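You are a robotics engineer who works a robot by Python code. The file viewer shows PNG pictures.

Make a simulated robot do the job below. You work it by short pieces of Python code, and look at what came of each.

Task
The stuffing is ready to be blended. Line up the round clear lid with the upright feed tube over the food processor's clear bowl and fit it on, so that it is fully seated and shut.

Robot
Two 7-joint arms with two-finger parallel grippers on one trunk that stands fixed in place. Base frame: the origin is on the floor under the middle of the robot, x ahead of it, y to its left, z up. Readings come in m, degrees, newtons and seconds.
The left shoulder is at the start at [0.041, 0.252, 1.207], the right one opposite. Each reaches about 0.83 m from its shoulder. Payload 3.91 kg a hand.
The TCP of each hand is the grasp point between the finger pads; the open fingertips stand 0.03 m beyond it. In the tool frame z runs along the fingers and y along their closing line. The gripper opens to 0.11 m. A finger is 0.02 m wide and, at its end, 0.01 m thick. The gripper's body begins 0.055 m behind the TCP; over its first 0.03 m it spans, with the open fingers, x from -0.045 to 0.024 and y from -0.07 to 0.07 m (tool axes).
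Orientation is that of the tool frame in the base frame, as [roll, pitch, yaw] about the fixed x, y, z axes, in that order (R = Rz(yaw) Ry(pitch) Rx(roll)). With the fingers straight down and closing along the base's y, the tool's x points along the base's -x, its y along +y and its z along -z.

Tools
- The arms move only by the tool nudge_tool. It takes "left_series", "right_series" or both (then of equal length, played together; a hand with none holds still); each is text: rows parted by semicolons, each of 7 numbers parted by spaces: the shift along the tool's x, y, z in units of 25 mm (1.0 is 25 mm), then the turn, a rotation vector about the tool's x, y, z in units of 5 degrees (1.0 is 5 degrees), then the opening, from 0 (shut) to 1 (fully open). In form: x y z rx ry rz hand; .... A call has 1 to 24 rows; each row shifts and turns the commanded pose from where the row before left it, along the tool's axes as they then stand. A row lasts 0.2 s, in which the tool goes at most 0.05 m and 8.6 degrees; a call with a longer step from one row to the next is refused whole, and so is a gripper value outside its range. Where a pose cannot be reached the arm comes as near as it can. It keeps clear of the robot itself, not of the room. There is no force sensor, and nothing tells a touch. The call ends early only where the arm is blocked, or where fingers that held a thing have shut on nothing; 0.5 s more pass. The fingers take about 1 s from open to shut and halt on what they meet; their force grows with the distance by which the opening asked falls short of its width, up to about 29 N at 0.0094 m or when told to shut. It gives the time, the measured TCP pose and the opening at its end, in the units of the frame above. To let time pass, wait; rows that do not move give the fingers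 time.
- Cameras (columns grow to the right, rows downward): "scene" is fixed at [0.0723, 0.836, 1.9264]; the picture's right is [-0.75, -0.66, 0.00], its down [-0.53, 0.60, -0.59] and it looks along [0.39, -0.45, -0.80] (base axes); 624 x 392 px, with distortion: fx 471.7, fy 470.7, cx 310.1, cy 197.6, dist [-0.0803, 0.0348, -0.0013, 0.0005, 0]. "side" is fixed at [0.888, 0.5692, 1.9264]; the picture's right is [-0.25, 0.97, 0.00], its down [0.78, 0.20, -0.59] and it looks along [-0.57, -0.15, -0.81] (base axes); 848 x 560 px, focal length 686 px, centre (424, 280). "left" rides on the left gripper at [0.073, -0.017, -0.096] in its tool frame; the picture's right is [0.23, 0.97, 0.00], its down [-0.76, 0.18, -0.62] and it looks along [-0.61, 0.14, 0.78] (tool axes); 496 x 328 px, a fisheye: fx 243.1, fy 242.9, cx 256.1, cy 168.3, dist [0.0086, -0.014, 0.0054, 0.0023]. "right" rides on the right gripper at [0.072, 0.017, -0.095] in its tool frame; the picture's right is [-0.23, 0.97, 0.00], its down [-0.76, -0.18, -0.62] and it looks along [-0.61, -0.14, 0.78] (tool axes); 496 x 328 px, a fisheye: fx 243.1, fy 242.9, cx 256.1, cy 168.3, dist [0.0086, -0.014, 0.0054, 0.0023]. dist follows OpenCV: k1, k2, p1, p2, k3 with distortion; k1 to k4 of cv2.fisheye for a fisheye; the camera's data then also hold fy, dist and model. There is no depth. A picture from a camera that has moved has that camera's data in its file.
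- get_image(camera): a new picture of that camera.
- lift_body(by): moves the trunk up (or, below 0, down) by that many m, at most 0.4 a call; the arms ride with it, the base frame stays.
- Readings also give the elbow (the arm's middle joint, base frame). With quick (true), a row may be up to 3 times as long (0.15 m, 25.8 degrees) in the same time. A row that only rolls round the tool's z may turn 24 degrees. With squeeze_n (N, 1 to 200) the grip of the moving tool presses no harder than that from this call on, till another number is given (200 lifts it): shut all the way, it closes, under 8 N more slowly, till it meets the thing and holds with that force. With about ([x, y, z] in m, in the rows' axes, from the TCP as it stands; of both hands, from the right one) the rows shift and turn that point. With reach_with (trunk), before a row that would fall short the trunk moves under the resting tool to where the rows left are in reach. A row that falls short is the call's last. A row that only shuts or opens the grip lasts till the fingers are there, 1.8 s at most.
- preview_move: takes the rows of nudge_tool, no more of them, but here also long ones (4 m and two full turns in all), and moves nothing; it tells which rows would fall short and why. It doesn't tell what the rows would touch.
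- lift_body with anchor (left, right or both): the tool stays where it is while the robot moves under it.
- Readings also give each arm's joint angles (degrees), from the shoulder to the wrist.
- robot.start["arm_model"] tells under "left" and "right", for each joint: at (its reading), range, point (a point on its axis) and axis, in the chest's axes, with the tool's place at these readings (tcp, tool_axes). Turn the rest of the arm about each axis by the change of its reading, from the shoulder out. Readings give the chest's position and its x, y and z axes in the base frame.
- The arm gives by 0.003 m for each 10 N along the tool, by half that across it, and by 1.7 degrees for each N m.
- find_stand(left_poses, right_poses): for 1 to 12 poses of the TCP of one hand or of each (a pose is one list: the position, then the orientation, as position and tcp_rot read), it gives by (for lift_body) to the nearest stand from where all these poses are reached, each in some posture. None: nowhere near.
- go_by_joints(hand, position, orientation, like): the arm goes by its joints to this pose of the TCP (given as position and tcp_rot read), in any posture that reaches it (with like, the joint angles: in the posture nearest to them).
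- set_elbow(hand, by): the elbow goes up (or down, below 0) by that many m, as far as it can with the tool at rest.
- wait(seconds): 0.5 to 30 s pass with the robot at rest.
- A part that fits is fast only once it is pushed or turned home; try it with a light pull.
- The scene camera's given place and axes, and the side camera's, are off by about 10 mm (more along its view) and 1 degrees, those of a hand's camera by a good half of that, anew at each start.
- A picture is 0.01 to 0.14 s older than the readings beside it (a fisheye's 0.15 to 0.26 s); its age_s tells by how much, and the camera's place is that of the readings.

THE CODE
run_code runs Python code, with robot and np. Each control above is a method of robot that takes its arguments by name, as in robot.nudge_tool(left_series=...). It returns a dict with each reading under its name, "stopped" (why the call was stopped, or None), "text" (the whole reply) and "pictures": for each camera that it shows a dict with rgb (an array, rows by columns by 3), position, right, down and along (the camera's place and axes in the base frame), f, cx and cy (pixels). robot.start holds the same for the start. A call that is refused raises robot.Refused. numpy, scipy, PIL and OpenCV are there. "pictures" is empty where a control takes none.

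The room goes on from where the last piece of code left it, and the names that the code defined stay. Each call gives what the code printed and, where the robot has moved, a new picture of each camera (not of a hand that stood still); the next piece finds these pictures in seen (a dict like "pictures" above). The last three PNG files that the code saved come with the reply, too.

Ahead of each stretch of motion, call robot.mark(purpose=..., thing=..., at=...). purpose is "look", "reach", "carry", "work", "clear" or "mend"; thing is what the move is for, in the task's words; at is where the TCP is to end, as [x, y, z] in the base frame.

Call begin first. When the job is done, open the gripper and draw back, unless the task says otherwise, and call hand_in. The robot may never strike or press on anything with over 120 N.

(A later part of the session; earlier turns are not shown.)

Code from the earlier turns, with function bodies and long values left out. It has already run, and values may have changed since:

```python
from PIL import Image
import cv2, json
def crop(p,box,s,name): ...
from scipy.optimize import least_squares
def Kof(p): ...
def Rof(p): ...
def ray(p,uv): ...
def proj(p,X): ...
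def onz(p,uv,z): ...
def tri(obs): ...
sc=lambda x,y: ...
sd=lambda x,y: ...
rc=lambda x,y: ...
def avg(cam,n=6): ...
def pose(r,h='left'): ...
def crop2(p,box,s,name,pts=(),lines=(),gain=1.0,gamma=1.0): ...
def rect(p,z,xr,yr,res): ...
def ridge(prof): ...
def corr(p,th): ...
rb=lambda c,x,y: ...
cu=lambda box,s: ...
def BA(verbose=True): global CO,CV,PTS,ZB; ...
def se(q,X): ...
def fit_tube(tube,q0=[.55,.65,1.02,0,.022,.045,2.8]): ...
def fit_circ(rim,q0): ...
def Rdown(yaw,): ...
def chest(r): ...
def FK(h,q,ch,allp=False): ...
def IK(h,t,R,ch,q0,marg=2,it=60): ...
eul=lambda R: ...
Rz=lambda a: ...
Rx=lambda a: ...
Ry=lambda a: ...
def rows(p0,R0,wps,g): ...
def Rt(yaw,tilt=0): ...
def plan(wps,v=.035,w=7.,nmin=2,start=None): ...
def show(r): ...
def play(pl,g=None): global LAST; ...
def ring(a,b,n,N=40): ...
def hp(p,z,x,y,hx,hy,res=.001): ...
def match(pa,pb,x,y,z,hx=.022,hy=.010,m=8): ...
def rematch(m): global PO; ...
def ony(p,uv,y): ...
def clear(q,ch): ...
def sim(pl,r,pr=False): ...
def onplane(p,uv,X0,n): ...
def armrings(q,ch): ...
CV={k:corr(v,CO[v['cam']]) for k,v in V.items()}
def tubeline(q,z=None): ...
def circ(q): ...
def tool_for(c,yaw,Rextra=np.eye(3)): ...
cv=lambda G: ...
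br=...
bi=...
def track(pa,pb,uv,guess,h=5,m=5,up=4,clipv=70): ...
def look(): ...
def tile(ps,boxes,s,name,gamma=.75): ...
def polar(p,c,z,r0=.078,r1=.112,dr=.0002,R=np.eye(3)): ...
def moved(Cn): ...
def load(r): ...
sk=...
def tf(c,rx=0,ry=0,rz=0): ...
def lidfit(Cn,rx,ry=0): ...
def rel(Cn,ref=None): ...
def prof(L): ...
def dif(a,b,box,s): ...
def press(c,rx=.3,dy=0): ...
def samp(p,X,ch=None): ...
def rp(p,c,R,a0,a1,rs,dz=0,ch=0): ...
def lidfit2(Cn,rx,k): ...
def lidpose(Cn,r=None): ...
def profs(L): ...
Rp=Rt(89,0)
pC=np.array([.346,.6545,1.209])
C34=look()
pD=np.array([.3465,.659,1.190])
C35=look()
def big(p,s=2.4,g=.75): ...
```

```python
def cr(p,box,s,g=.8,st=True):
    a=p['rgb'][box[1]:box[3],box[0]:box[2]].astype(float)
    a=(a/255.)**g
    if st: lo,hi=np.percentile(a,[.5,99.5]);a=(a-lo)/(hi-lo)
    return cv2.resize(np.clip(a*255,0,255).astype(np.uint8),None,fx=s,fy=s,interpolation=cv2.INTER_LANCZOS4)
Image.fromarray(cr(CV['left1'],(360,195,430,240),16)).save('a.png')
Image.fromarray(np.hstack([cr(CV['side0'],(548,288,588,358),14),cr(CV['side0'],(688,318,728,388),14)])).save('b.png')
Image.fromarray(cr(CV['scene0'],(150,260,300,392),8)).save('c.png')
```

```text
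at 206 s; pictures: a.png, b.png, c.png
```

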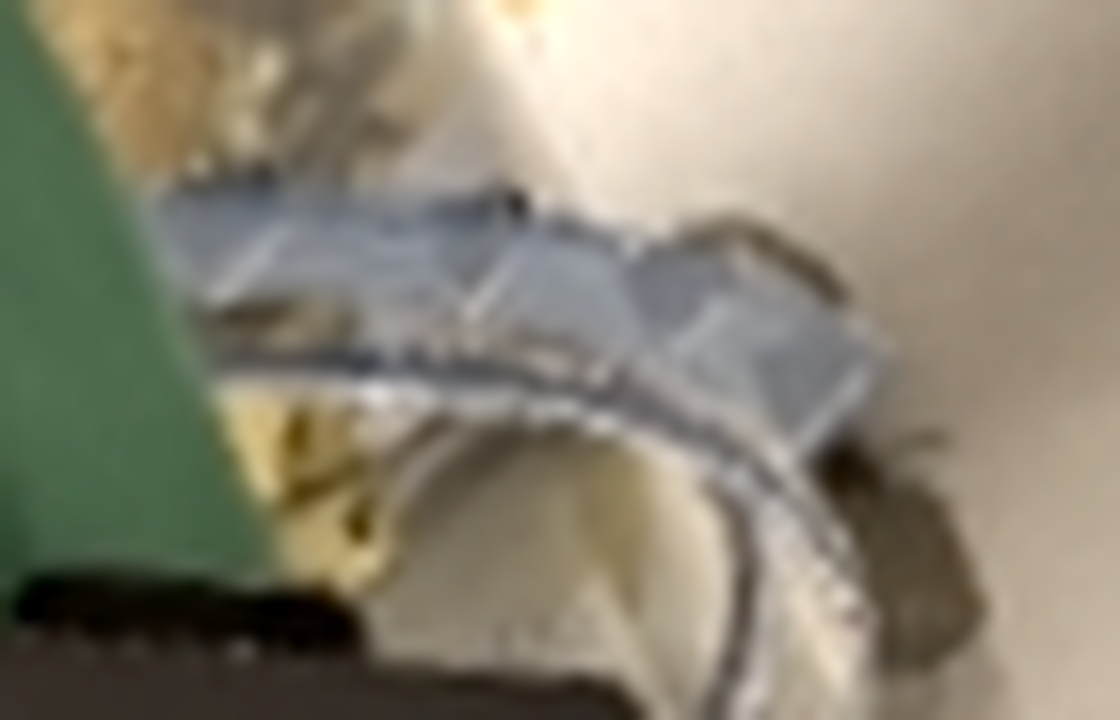

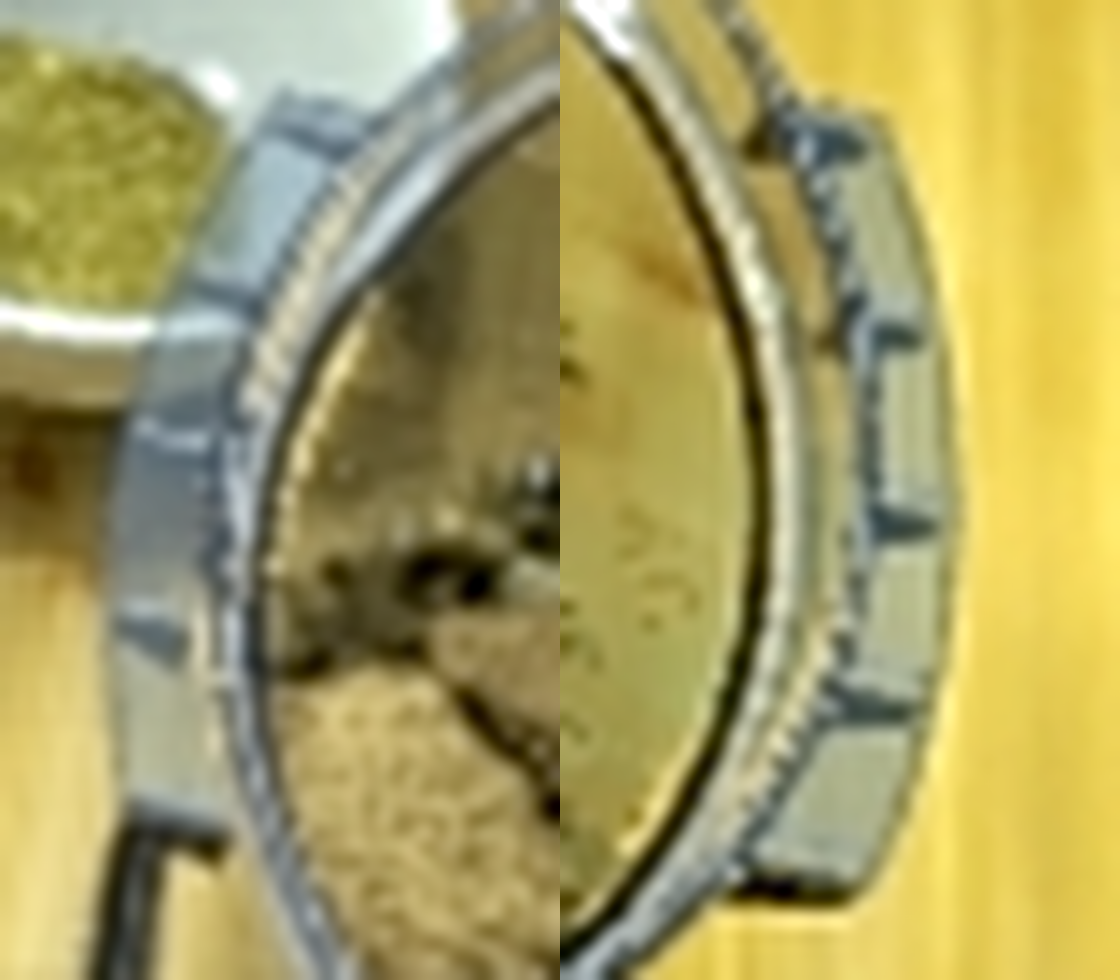

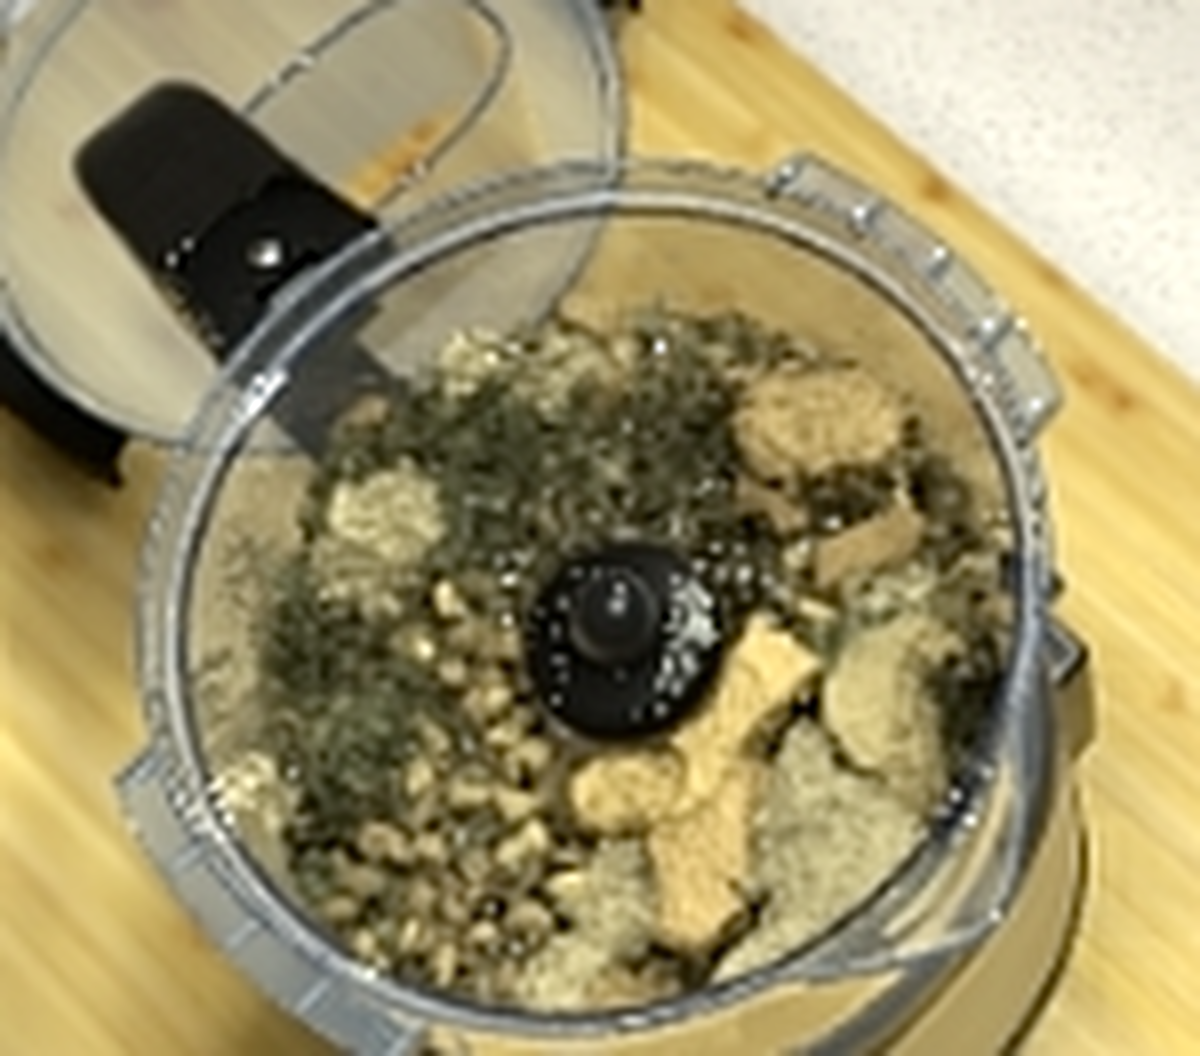

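```python
Image.fromarray(cr(CV['scene0'],(125,220,245,330),10,g=.6)).save('a.png')
Image.fromarray(cr(CV['side0'],(440,470,620,560),7,g=.6)).save('b.png')
Image.fromarray(np.vstack([cv2.resize(CV['side5']['rgb'],(1272,840)),cv2.resize(CV['scene5']['rgb'],(1272,799))])).save('c.png')
```

```text
at 206 s; pictures: a.png, b.png, c.png
```

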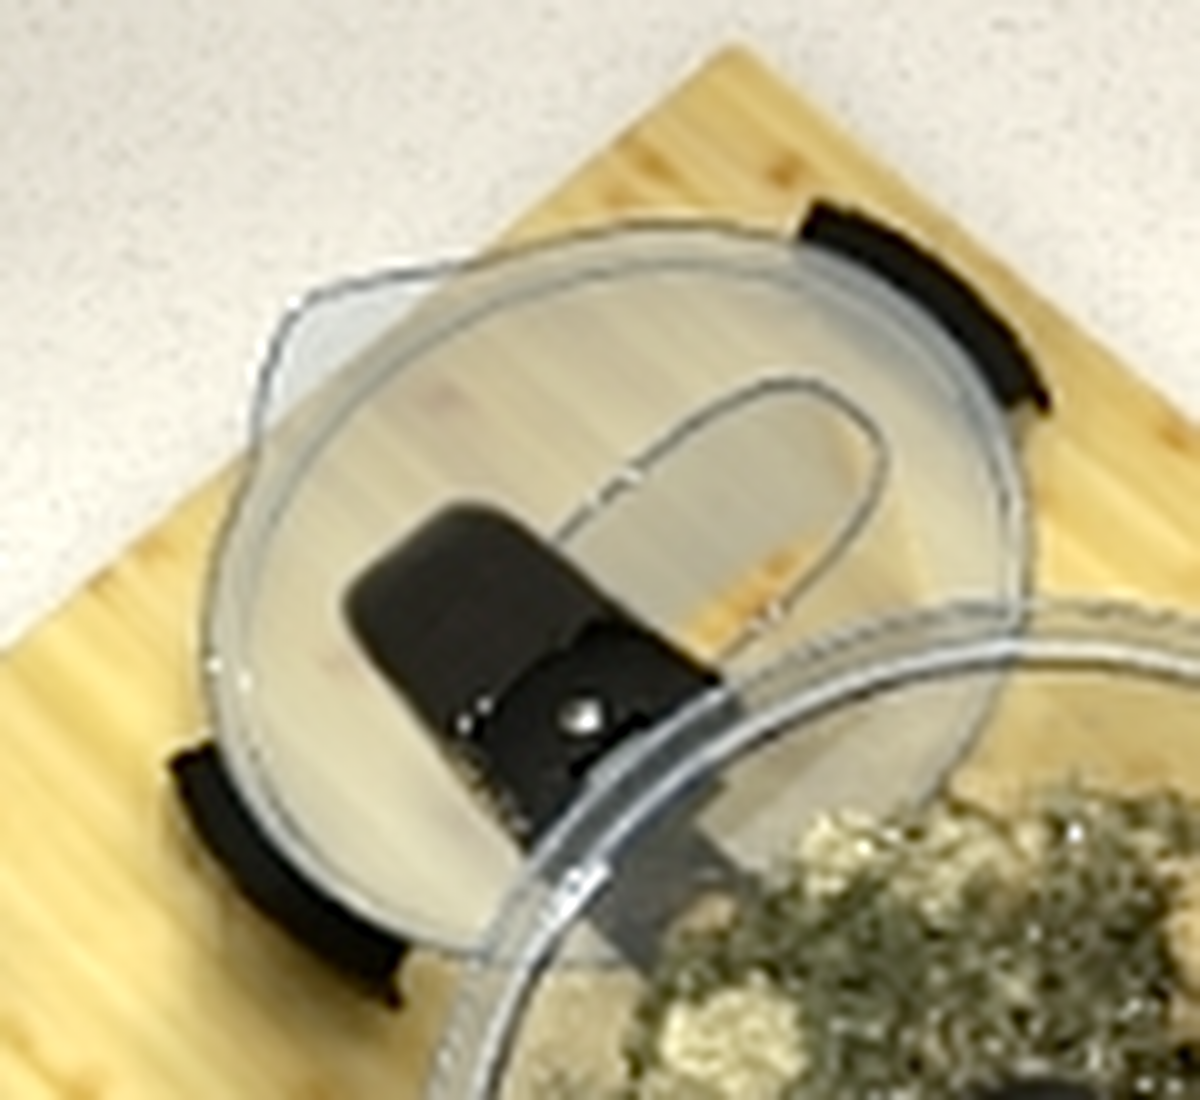

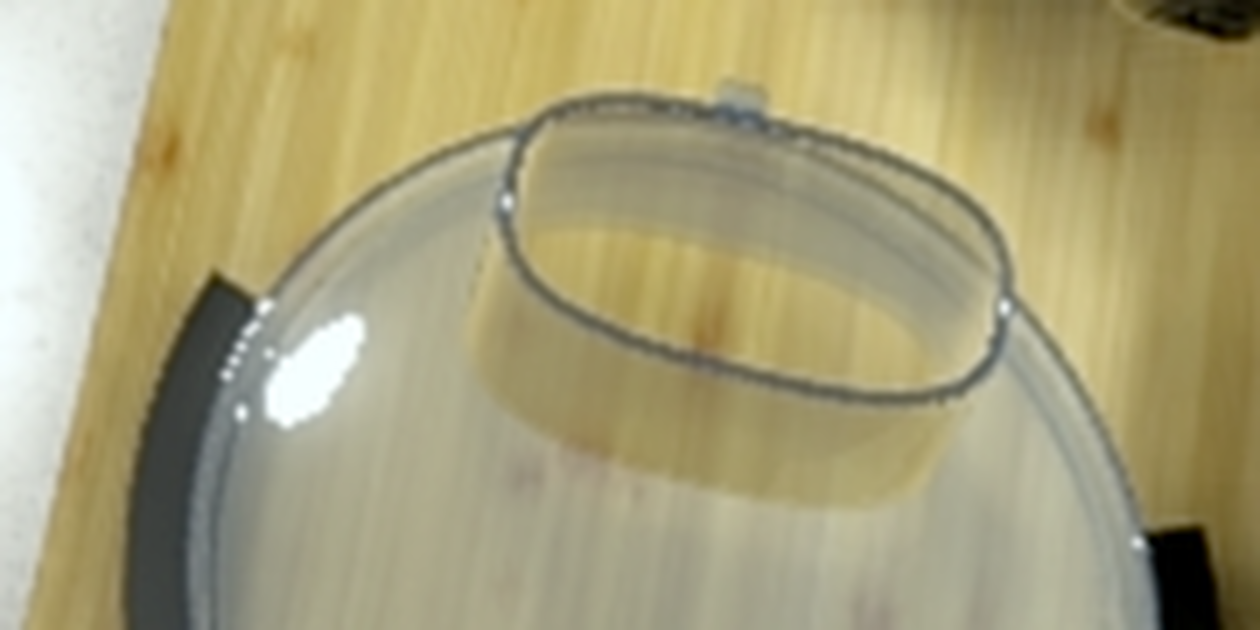

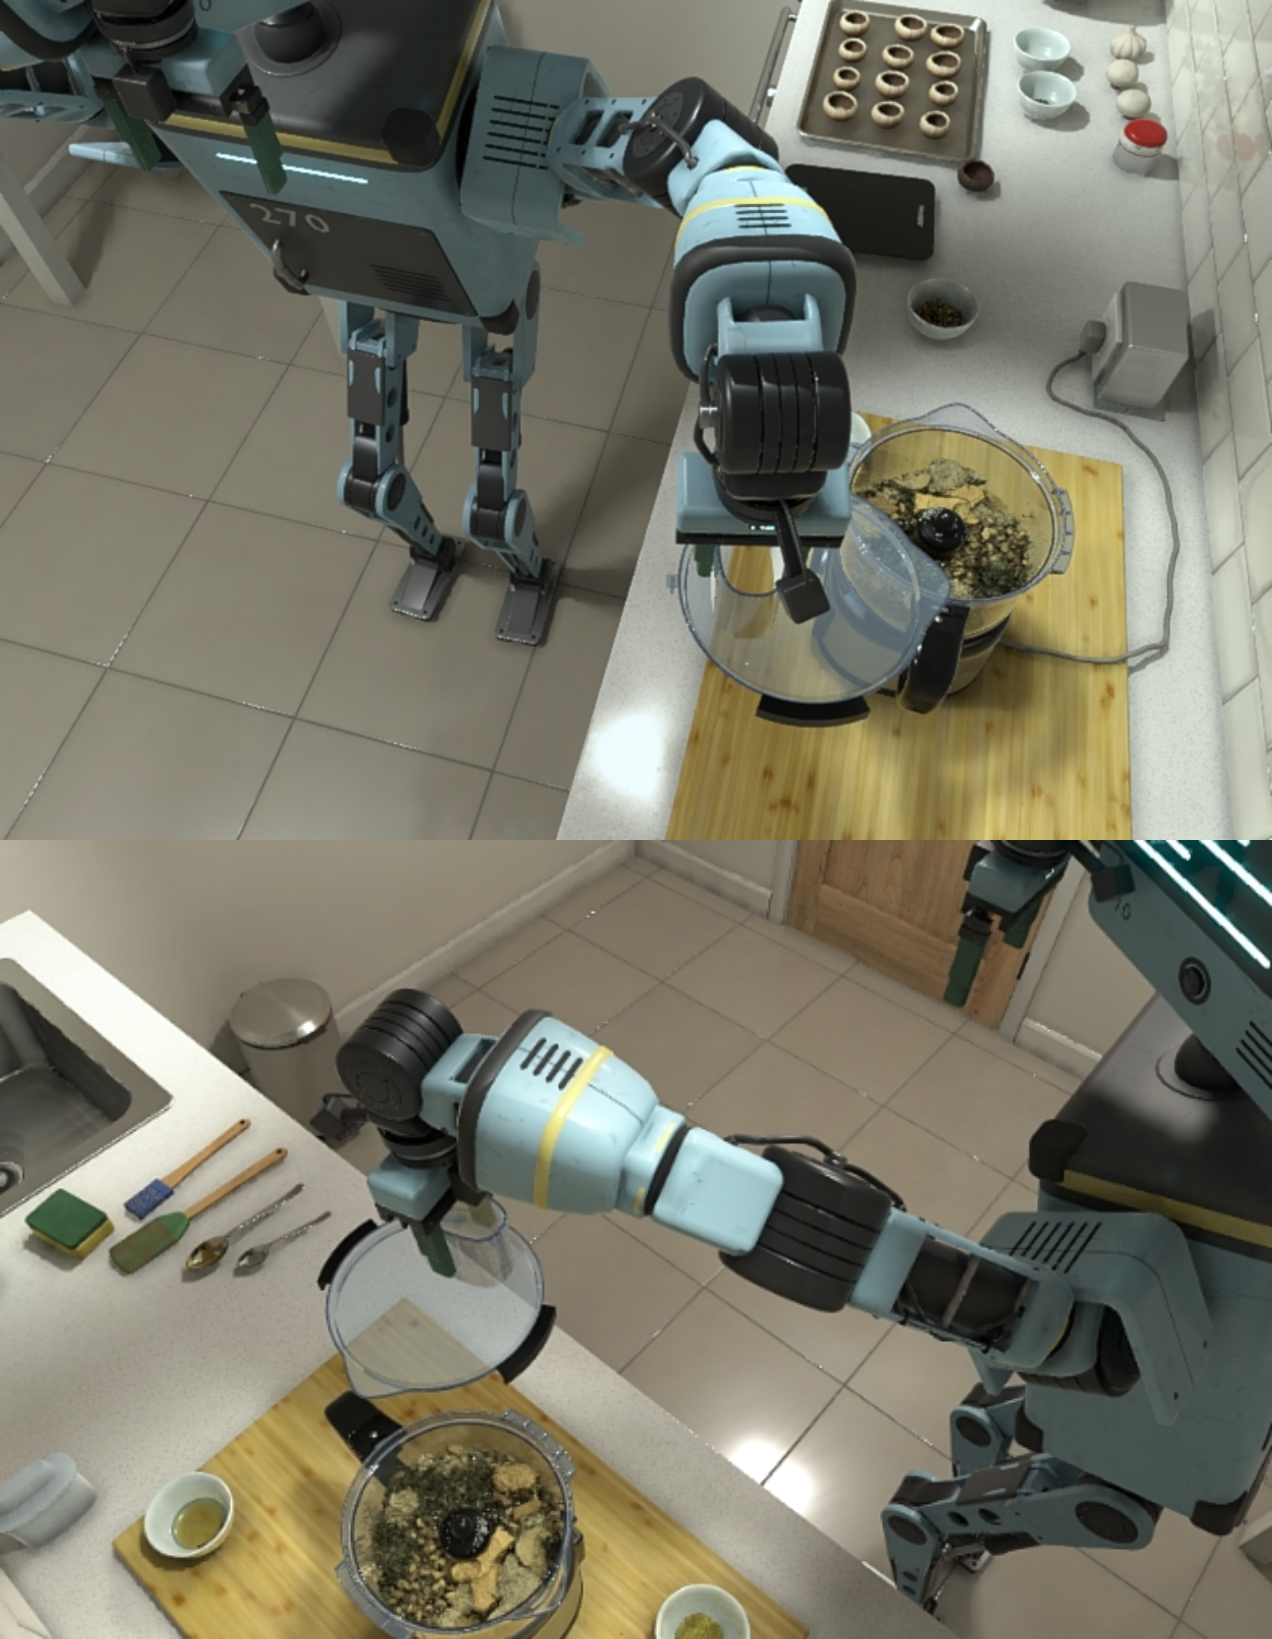

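```python
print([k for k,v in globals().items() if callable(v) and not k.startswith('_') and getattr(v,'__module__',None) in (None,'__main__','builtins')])
def tri2(obs):
    o=least_squares(lambda X:np.concatenate([proj(c,X)[0]-np.array(u) for c,u in obs]),[.35,.7,1.16]);return o.x,np.abs(o.fun).max().round(2)
c0=np.array([.3514,.7165])
for a,b in [((568.4,294.8),(282.5,310)),((557.1,345.5),(250.6,279.4)),((709.8,381.2),(164.75,358.1))]:
    X,e=tri2([(CV['side0'],np.array(a)-.5),(CV['scene0'],np.array(b)-.5)]);d=X[:2]-c0;print(X,e,np.hypot(*d),np.degrees(np.arctan2(d[1],d[0])))
print({k:len(v) for k,v in br.items()},{k:len(v) for k,v in bi.items()},{k:len(v) for k,v in sk.items()})
```

```text
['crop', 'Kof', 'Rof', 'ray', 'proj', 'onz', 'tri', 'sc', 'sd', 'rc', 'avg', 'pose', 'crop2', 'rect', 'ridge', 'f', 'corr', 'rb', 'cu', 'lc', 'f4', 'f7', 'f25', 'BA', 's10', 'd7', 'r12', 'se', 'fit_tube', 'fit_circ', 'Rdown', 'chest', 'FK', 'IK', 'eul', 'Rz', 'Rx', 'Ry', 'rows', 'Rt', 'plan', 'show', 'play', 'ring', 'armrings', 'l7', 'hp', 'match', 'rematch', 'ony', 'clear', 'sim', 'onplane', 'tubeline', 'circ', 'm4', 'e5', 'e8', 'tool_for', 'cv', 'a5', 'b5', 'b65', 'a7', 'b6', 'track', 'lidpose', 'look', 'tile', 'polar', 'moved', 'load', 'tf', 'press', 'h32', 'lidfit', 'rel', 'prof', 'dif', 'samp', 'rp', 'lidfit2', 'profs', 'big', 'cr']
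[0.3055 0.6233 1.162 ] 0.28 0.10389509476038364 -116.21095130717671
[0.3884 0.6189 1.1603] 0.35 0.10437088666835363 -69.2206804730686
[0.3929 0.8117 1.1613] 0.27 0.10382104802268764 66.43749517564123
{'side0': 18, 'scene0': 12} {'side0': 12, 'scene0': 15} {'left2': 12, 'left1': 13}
at 206 s; pictures: none, as the robot has not moved
```

```python
robot.mark(purpose="work",thing="round clear lid",at=[.345,.653,1.201])
pl=[(np.array(p),Rp) for p in [(.346,.6575,1.194),(.3455,.656,1.198),(.3453,.655,1.2008),(.3453,.654,1.2012),(.3453,.653,1.2012)]]
play(pl)
C36=look();moved(C36)
```

```text
{'stopped': None, 'time': 208.2, 'left_position': [0.3451, 0.655, 1.2035], 'left_tcp_rot': [-180.0, -0.1, 89.0], 'left_gripper_width': 0.0, 'left_joint angles': [21.2, 124.3, -15.3, 77.6, -54.2, 87.3, 70.3], 'left_elbow': [0.0596, 0.531, 1.3895], "left joints allow a turn about the tool's z of": [250.0, -120.0], 'chest position': [0.0214, -0.0002, 1.214]}
err mm [-0.2  2.   2.3] deg [ 0.1 -0.  -0. ]
[0.3005 0.6602 1.1577] [-5.1, -0.18, 179.2]
lid [0.349  0.7162 1.1722] [-1.51 -0.1  -0.99] rms 0.07 [1.0, 0.94, 0.97, 0.98, 0.98, 0.77, 0.93]
{'screw': [-1.38, -1.5], 'dial': [-0.38, -0.88], 'button': [-0.75, -0.5], 'panel foot': [-0.62, -0.75], 'base foot': [-1.0, -0.88], 'locktab': [0.0, -0.25], 'handle end': [-0.88, -1.38], 'base right': [-0.62, -0.38], 'sc panel': [0.75, 0.12], 'sc base': [1.0, -0.75]}
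at 212 s; pictures: scene, side, a.png, b.png, c.png
```

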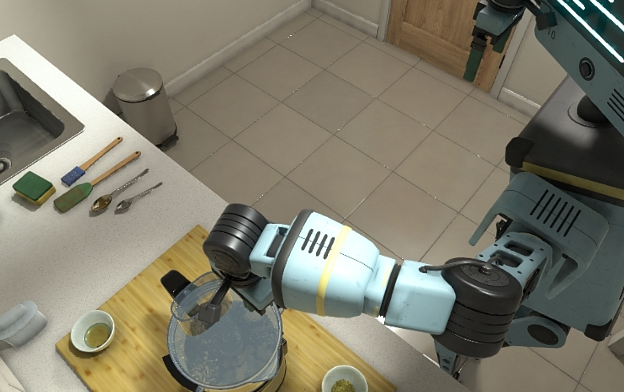

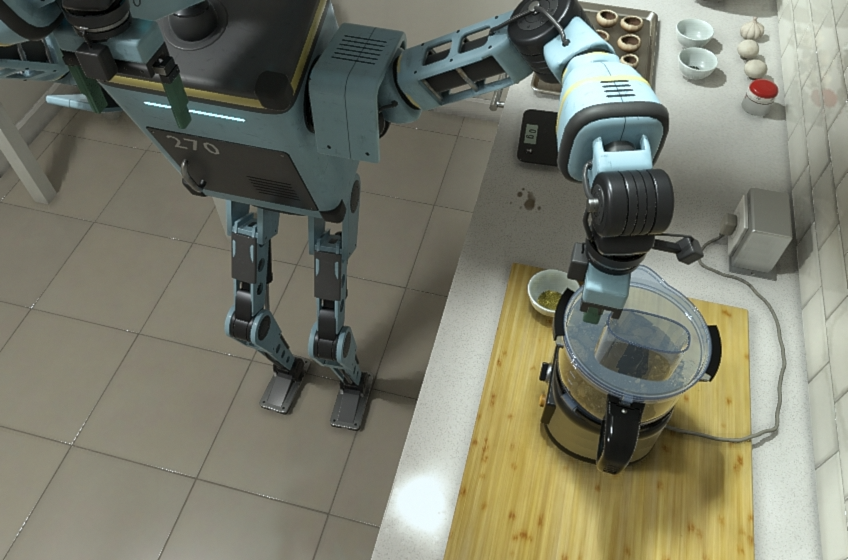

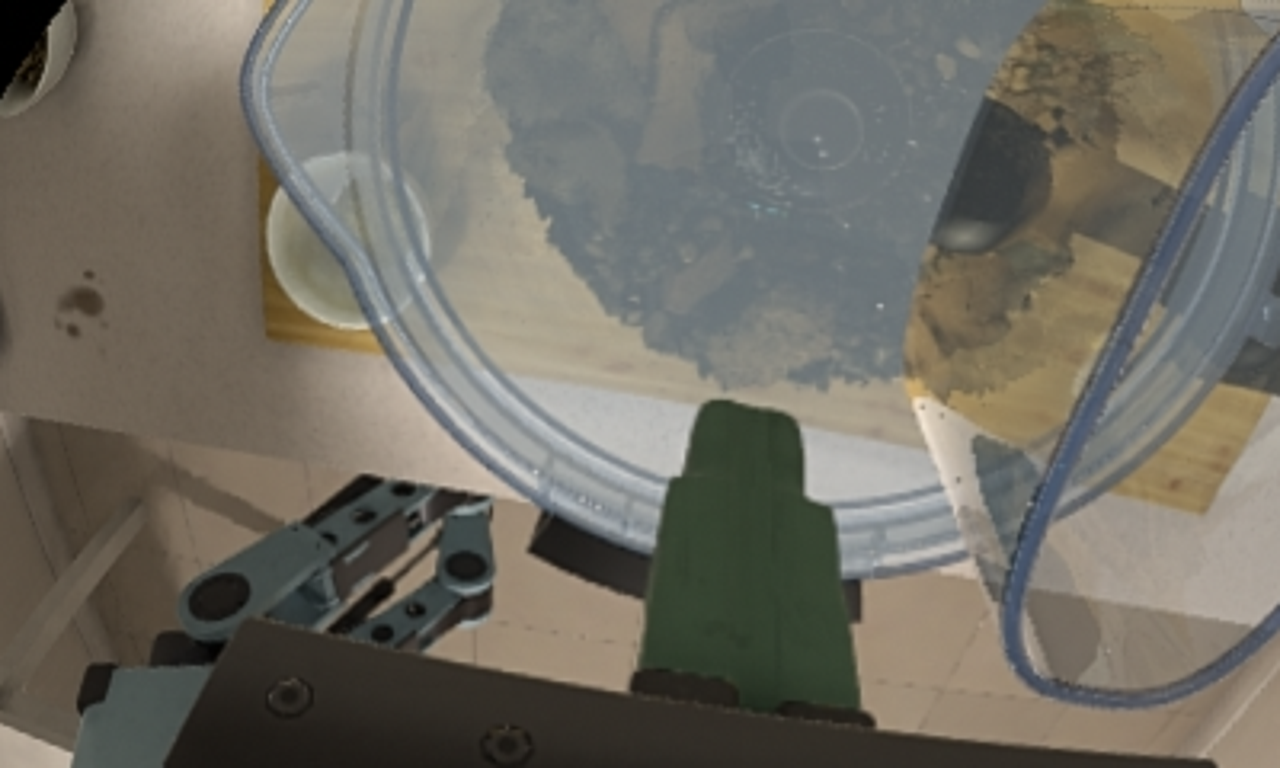

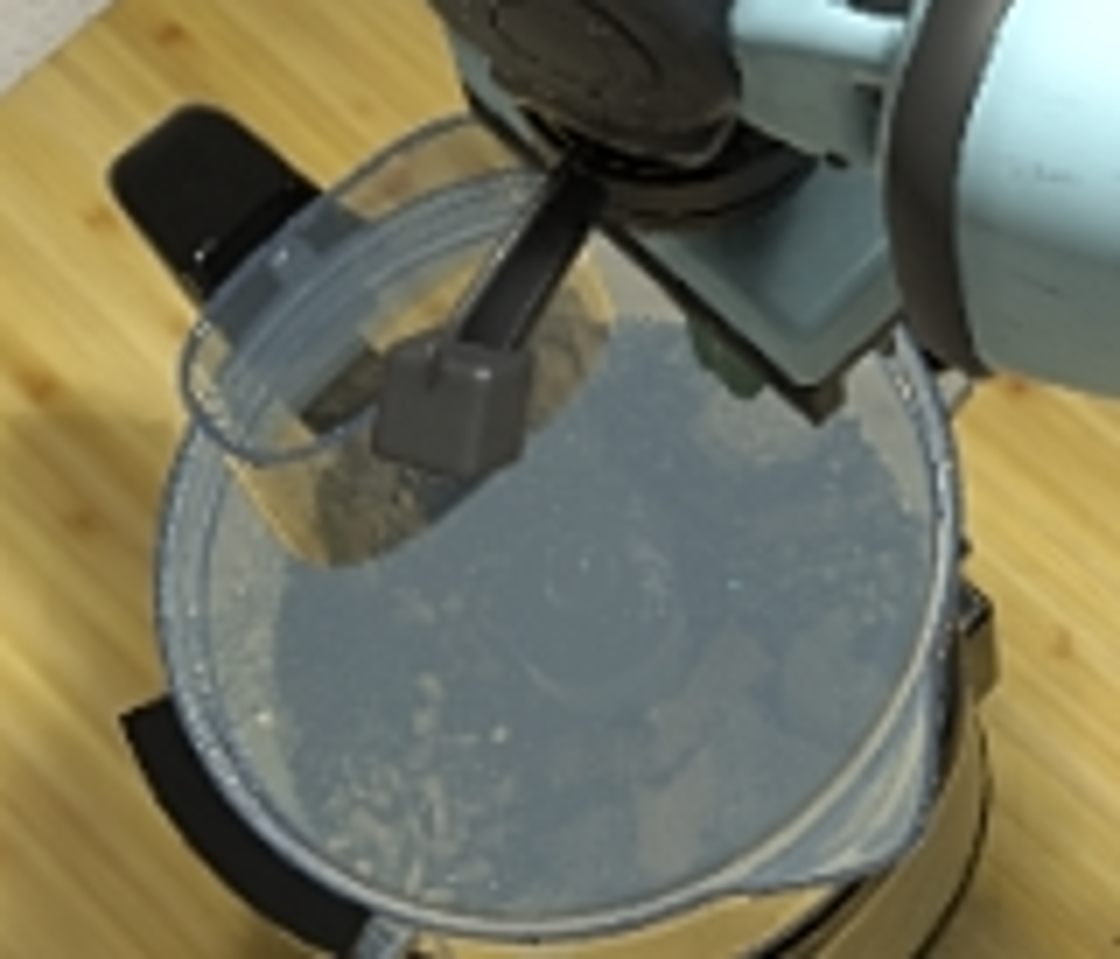

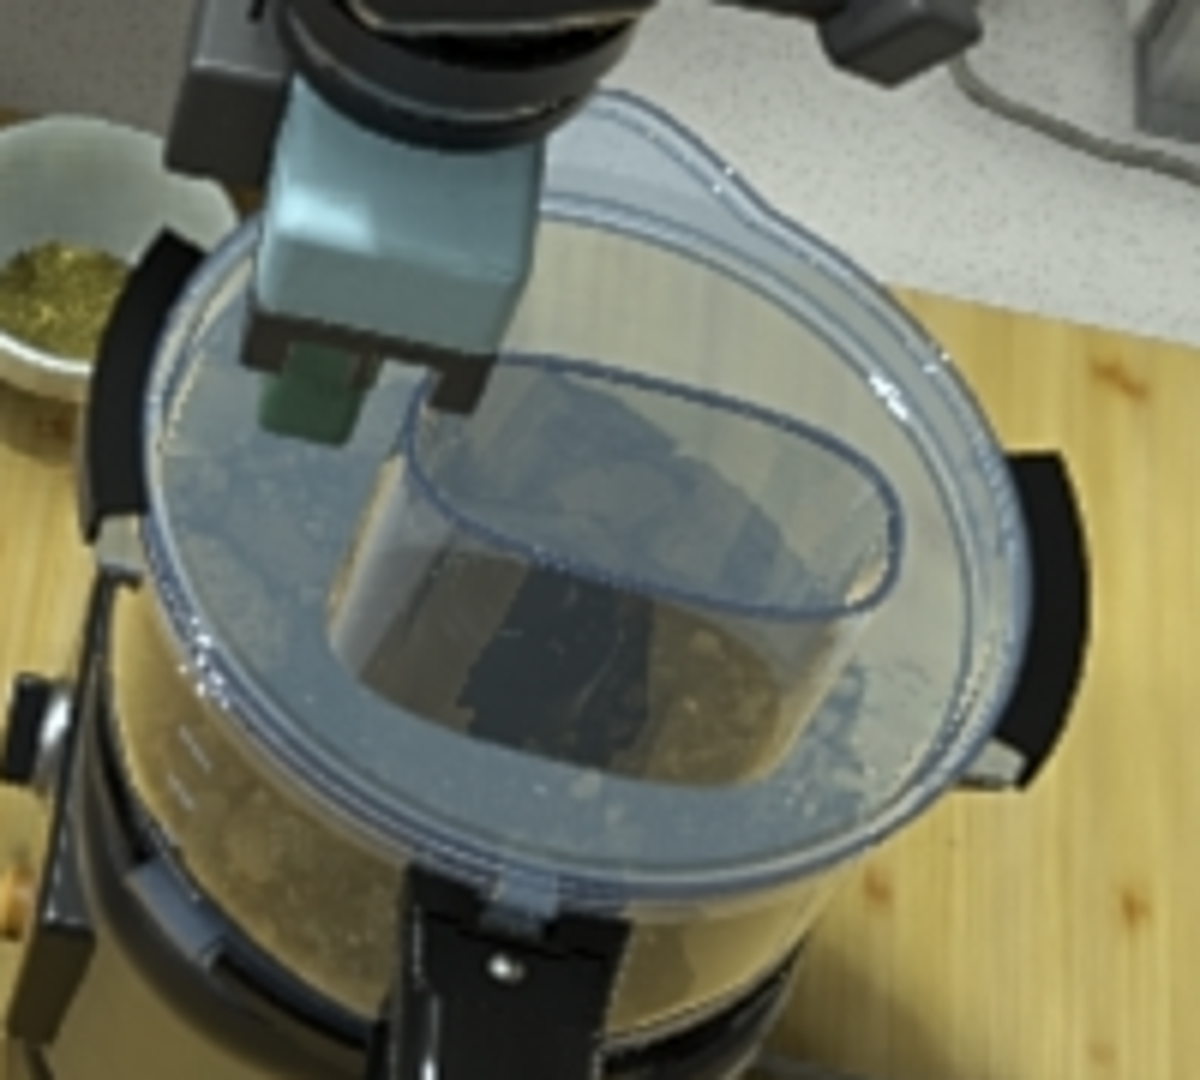

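```python
def rel2(Ca,Cb):
    o={}
    for n,u in{'L clip':(20+528/3.2,552/3.2),'L tip':(20+245/3.2,85/3.2),'L tube':(20+1020/3.2,685/3.2),'L tubefoot':(20+905/3.2,398/3.2),'B spindle':(20+815/3.2,135/3.2),'B stuff':(20+510/3.2,145/3.2),'B stuff2':(20+670/3.2,355/3.2),'B rib':(20+547/3.2,470/3.2),'B handle':(20+1240/3.2,355/3.2),'board':(20+266/3.2,340/3.2)}.items():
        u=np.array(u);t=track(Ca['left'],Cb['left'],u,u,h=(14 if n=='B spindle' else 7),m=8,up=8,clipv=255);o[n]=(t[0]-u).round(2).tolist()
    print(o)
pl=[(np.array(p),Rp) for p in [(.3453,.6525,1.1995),(.3453,.6515,1.1985),(.3453,.6503,1.1985),(.3453,.649,1.1985)]]
play(pl)
C37=look();moved(C37);rel2(C35,C34);rel2(C35,C36);rel2(C35,C37)
```

```text
{'stopped': None, 'time': 217.3, 'left_position': [0.3446, 0.6498, 1.2014], 'left_tcp_rot': [-180.0, -0.4, 89.2], 'left_gripper_width': 0.0, 'left_joint angles': [21.6, 124.6, -15.5, 78.7, -54.3, 86.9, 71.1], 'left_elbow': [0.0611, 0.533, 1.3904], "left joints allow a turn about the tool's z of": [250.0, -120.0], 'chest position': [0.0209, -0.0002, 1.214]}
err mm [-0.7  0.8  2.9] deg [ 0.4  -0.01  0.2 ]
[0.3    0.6551 1.1556] [-5.4, -0.18, 179.4]
lid [0.349  0.7129 1.1729] [-0.85  0.14 -0.97] rms 0.09 [0.99, 0.94, 0.97, 0.98, 0.98, 0.73, 0.98]
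{'screw': [-3.88, -2.25], 'dial': [-1.0, -0.75], 'button': [-1.5, -0.75], 'panel foot': [-1.0, -0.75], 'base foot': [-1.0, -0.88], 'locktab': [-1.0, -0.12], 'handle end': [-2.88, -2.12], 'base right': [-1.38, -1.12], 'sc panel': [1.12, -0.25], 'sc base': [1.0, -0.62]}
{'L clip': [0.0, 0.0], 'L tip': [0.25, 0.0], 'L tube': [0.12, -0.12], 'L tubefoot': [0.0, 0.0], 'B spindle': [0.38, 0.12], 'B stuff': [0.5, 0.0], 'B stuff2': [0.12, 0.0], 'B rib': [-0.5, -0.5], 'B handle': [-0.12, 0.12], 'board': [0.12, 0.12]}
{'L clip': [0.88, -1.38], 'L tip': [2.0, -2.5], 'L tube': [3.0, -2.12], 'L tubefoot': [2.25, -0.5], 'B spindle': [1.62, -1.38], 'B stuff': [1.5, -1.0], 'B stuff2': [1.12, -1.0], 'B rib': [0.25, -2.25], 'B handle': [1.5, -1.0], 'board': [0.75, -0.12]}
{'L clip': [1.0, -1.62], 'L tip': [1.38, -2.12], 'L tube': [2.38, -1.25], 'L tubefoot': [1.88, -1.25], 'B spindle': [2.12, -1.75], 'B stuff': [1.75, -2.12], 'B stuff2': [1.38, -1.62], 'B rib': [1.25, -1.75], 'B handle': [1.88, -1.0], 'board': [0.25, -1.25]}
at 221 s; pictures: scene, left, side, a.png, b.png, c.png
```

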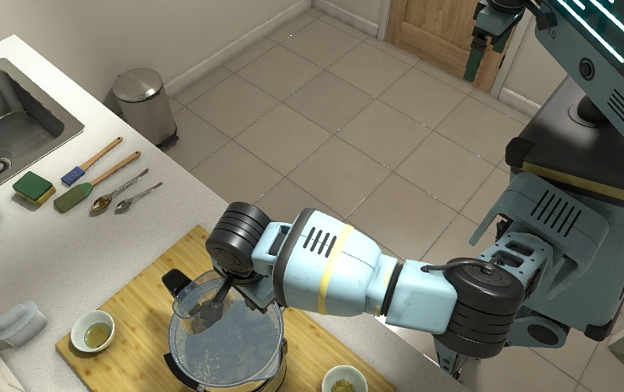

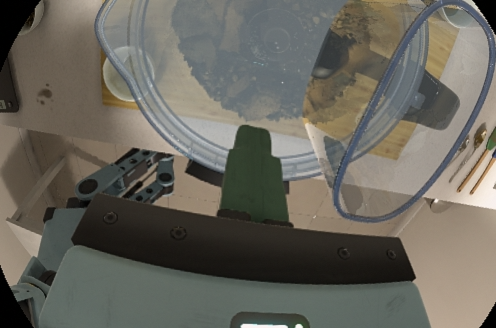

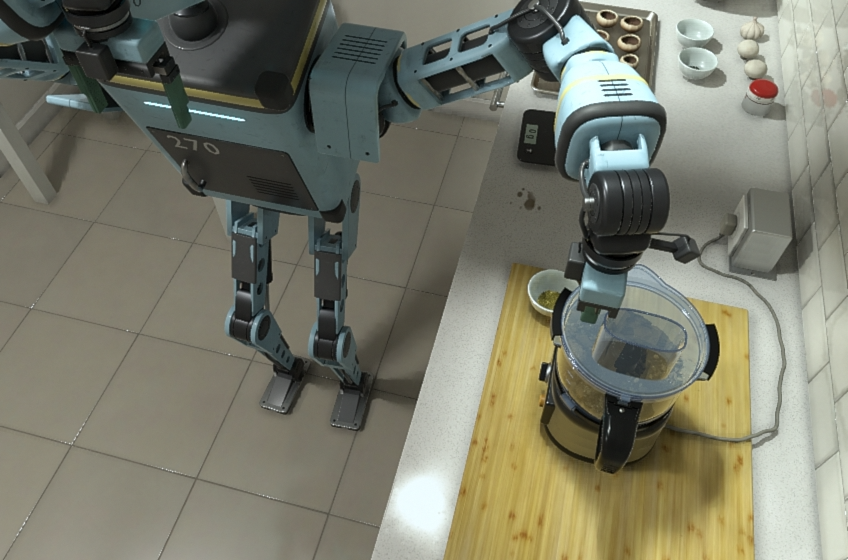

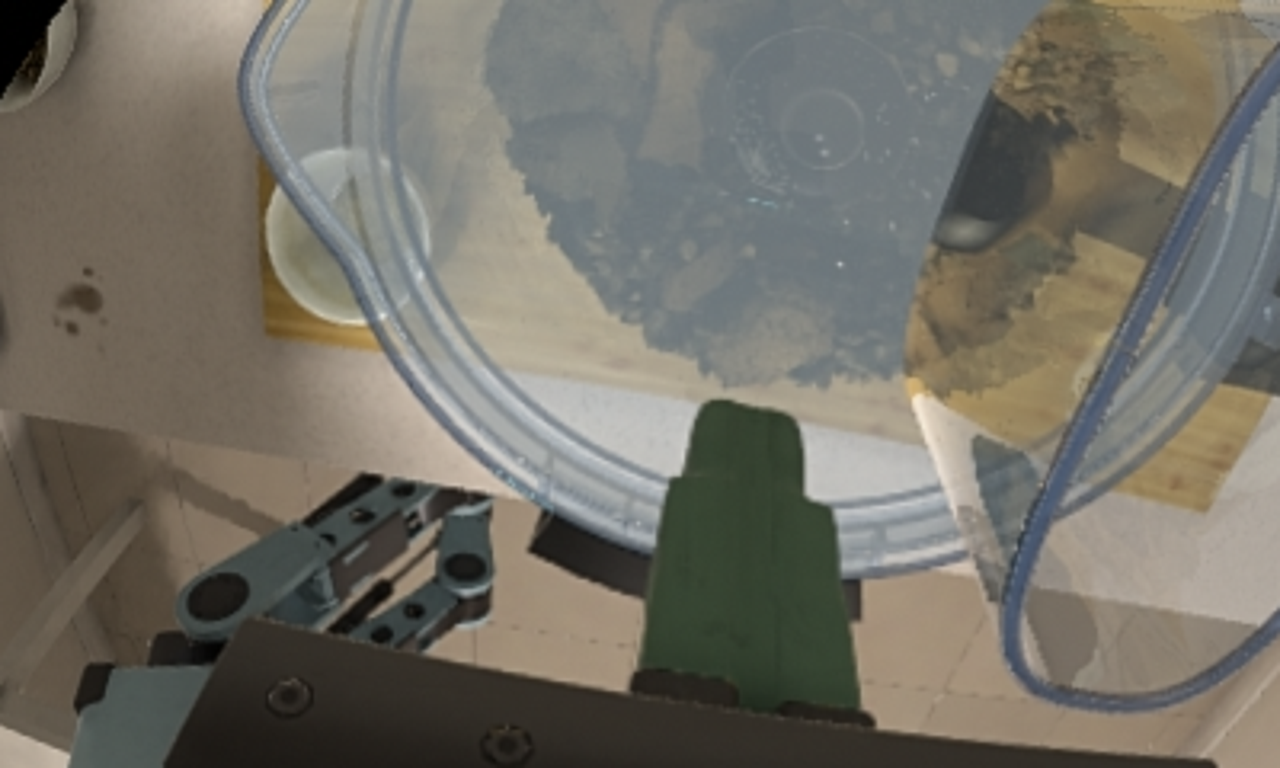

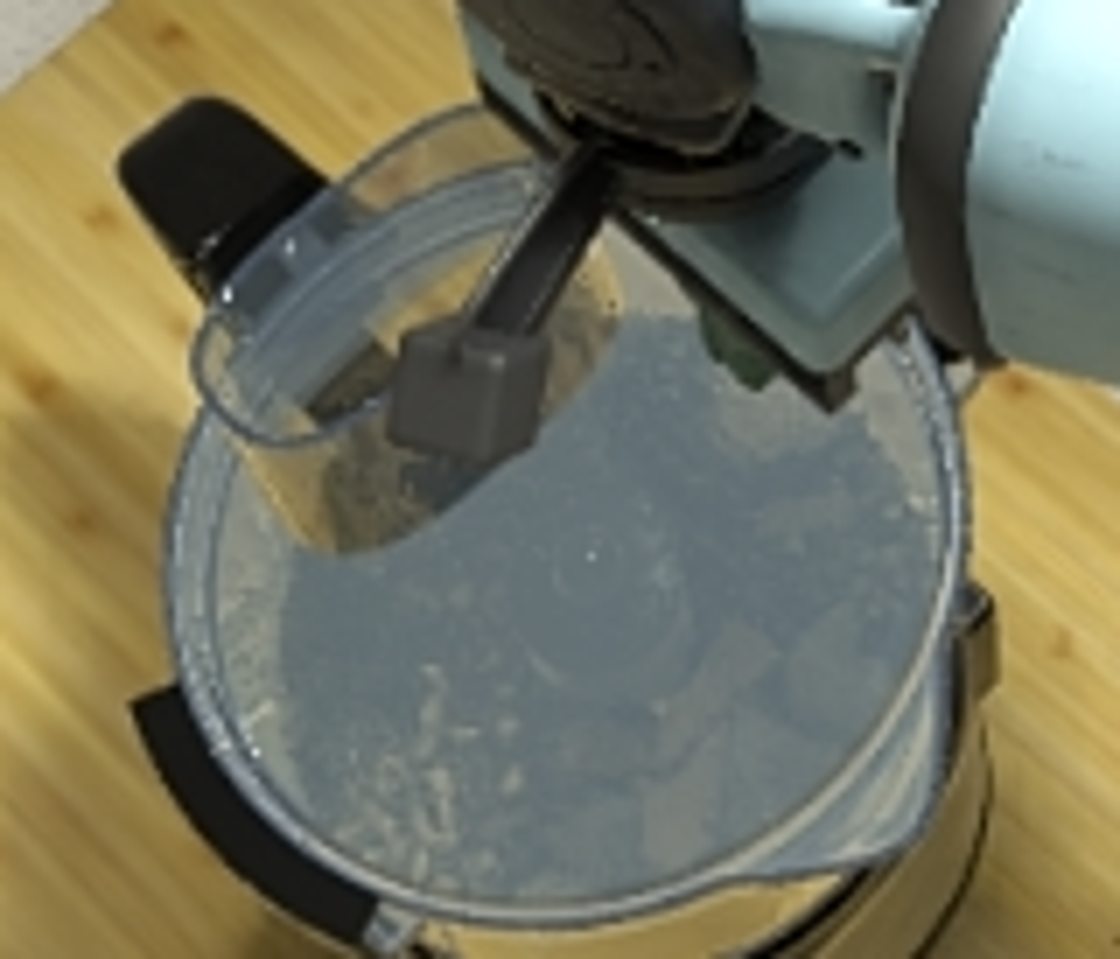

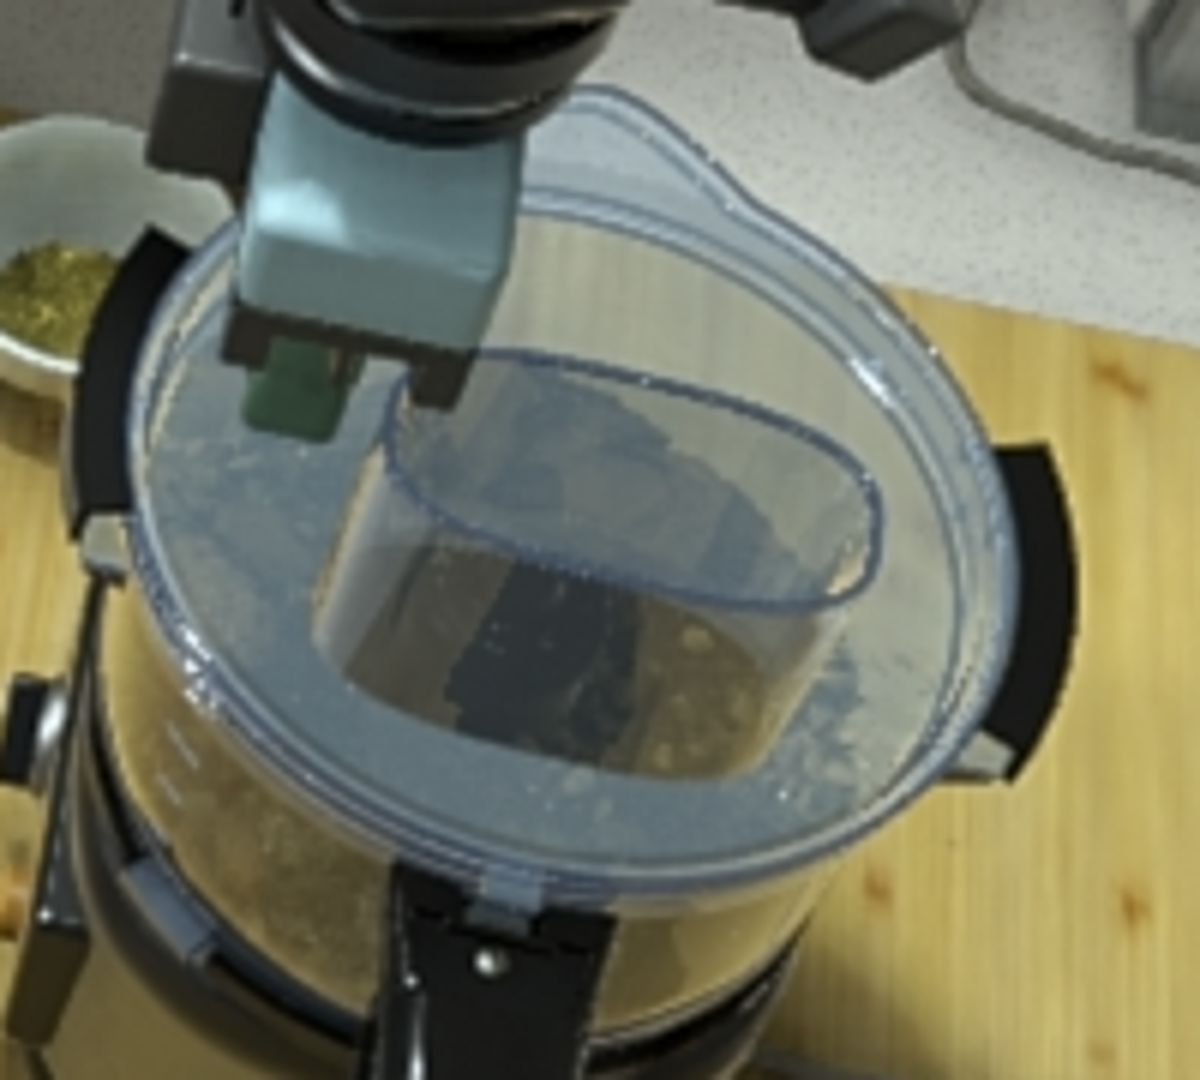

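```python
robot.mark(purpose="mend",thing="round clear lid",at=[.345,.653,1.204])
pl=[(np.array(p),Rp) for p in [(.3453,.650,1.1993),(.3453,.651,1.2001),(.3453,.6515,1.2009),(.3453,.652,1.2017),(.3453,.6525,1.2025),(.3453,.653,1.204)]]
play(pl)
GUESS=np.array([.349,.7155,1.172])
C38=look();moved(C38);rel2(C35,C38)
```

```text
{'stopped': None, 'time': 223.4, 'left_position': [0.3432, 0.6524, 1.2022], 'left_tcp_rot': [-179.8, 0.0, 89.1], 'left_gripper_width': 0.0, 'left_joint angles': [21.2, 124.4, -15.3, 77.8, -54.0, 87.4, 70.4], 'left_elbow': [0.0585, 0.5313, 1.3895], "left joints allow a turn about the tool's z of": [250.0, -120.0], 'chest position': [0.0216, -0.0003, 1.2139]}
err mm [-2.1 -0.6 -1.8] deg [0.  0.2 0.1]
[0.2985 0.6574 1.1565] [-5.0, -0.38, 179.3]
lid [0.3493 0.7158 1.1723] [-1.68 -0.02 -0.98] rms 0.11 [0.99, 0.94, 0.97, 0.98, 0.98, 0.77, 0.96]
{'screw': [-2.0, -1.5], 'dial': [-0.5, -0.75], 'button': [-0.88, -0.62], 'panel foot': [-0.62, -0.88], 'base foot': [0.12, -0.25], 'locktab': [-0.12, 0.0], 'handle end': [-2.62, -1.5], 'base right': [-0.88, -0.25], 'sc panel': [0.75, 0.0], 'sc base': [1.0, -0.62]}
{'L clip': [1.25, -3.12], 'L tip': [2.38, -4.62], 'L tube': [3.62, -4.38], 'L tubefoot': [3.0, -2.0], 'B spindle': [2.5, -3.38], 'B stuff': [2.25, -3.0], 'B stuff2': [1.5, -2.62], 'B rib': [1.12, -3.62], 'B handle': [2.62, -2.62], 'board': [1.38, -1.5]}
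at 224 s; pictures: scene, side, a.png, b.png, c.png
```

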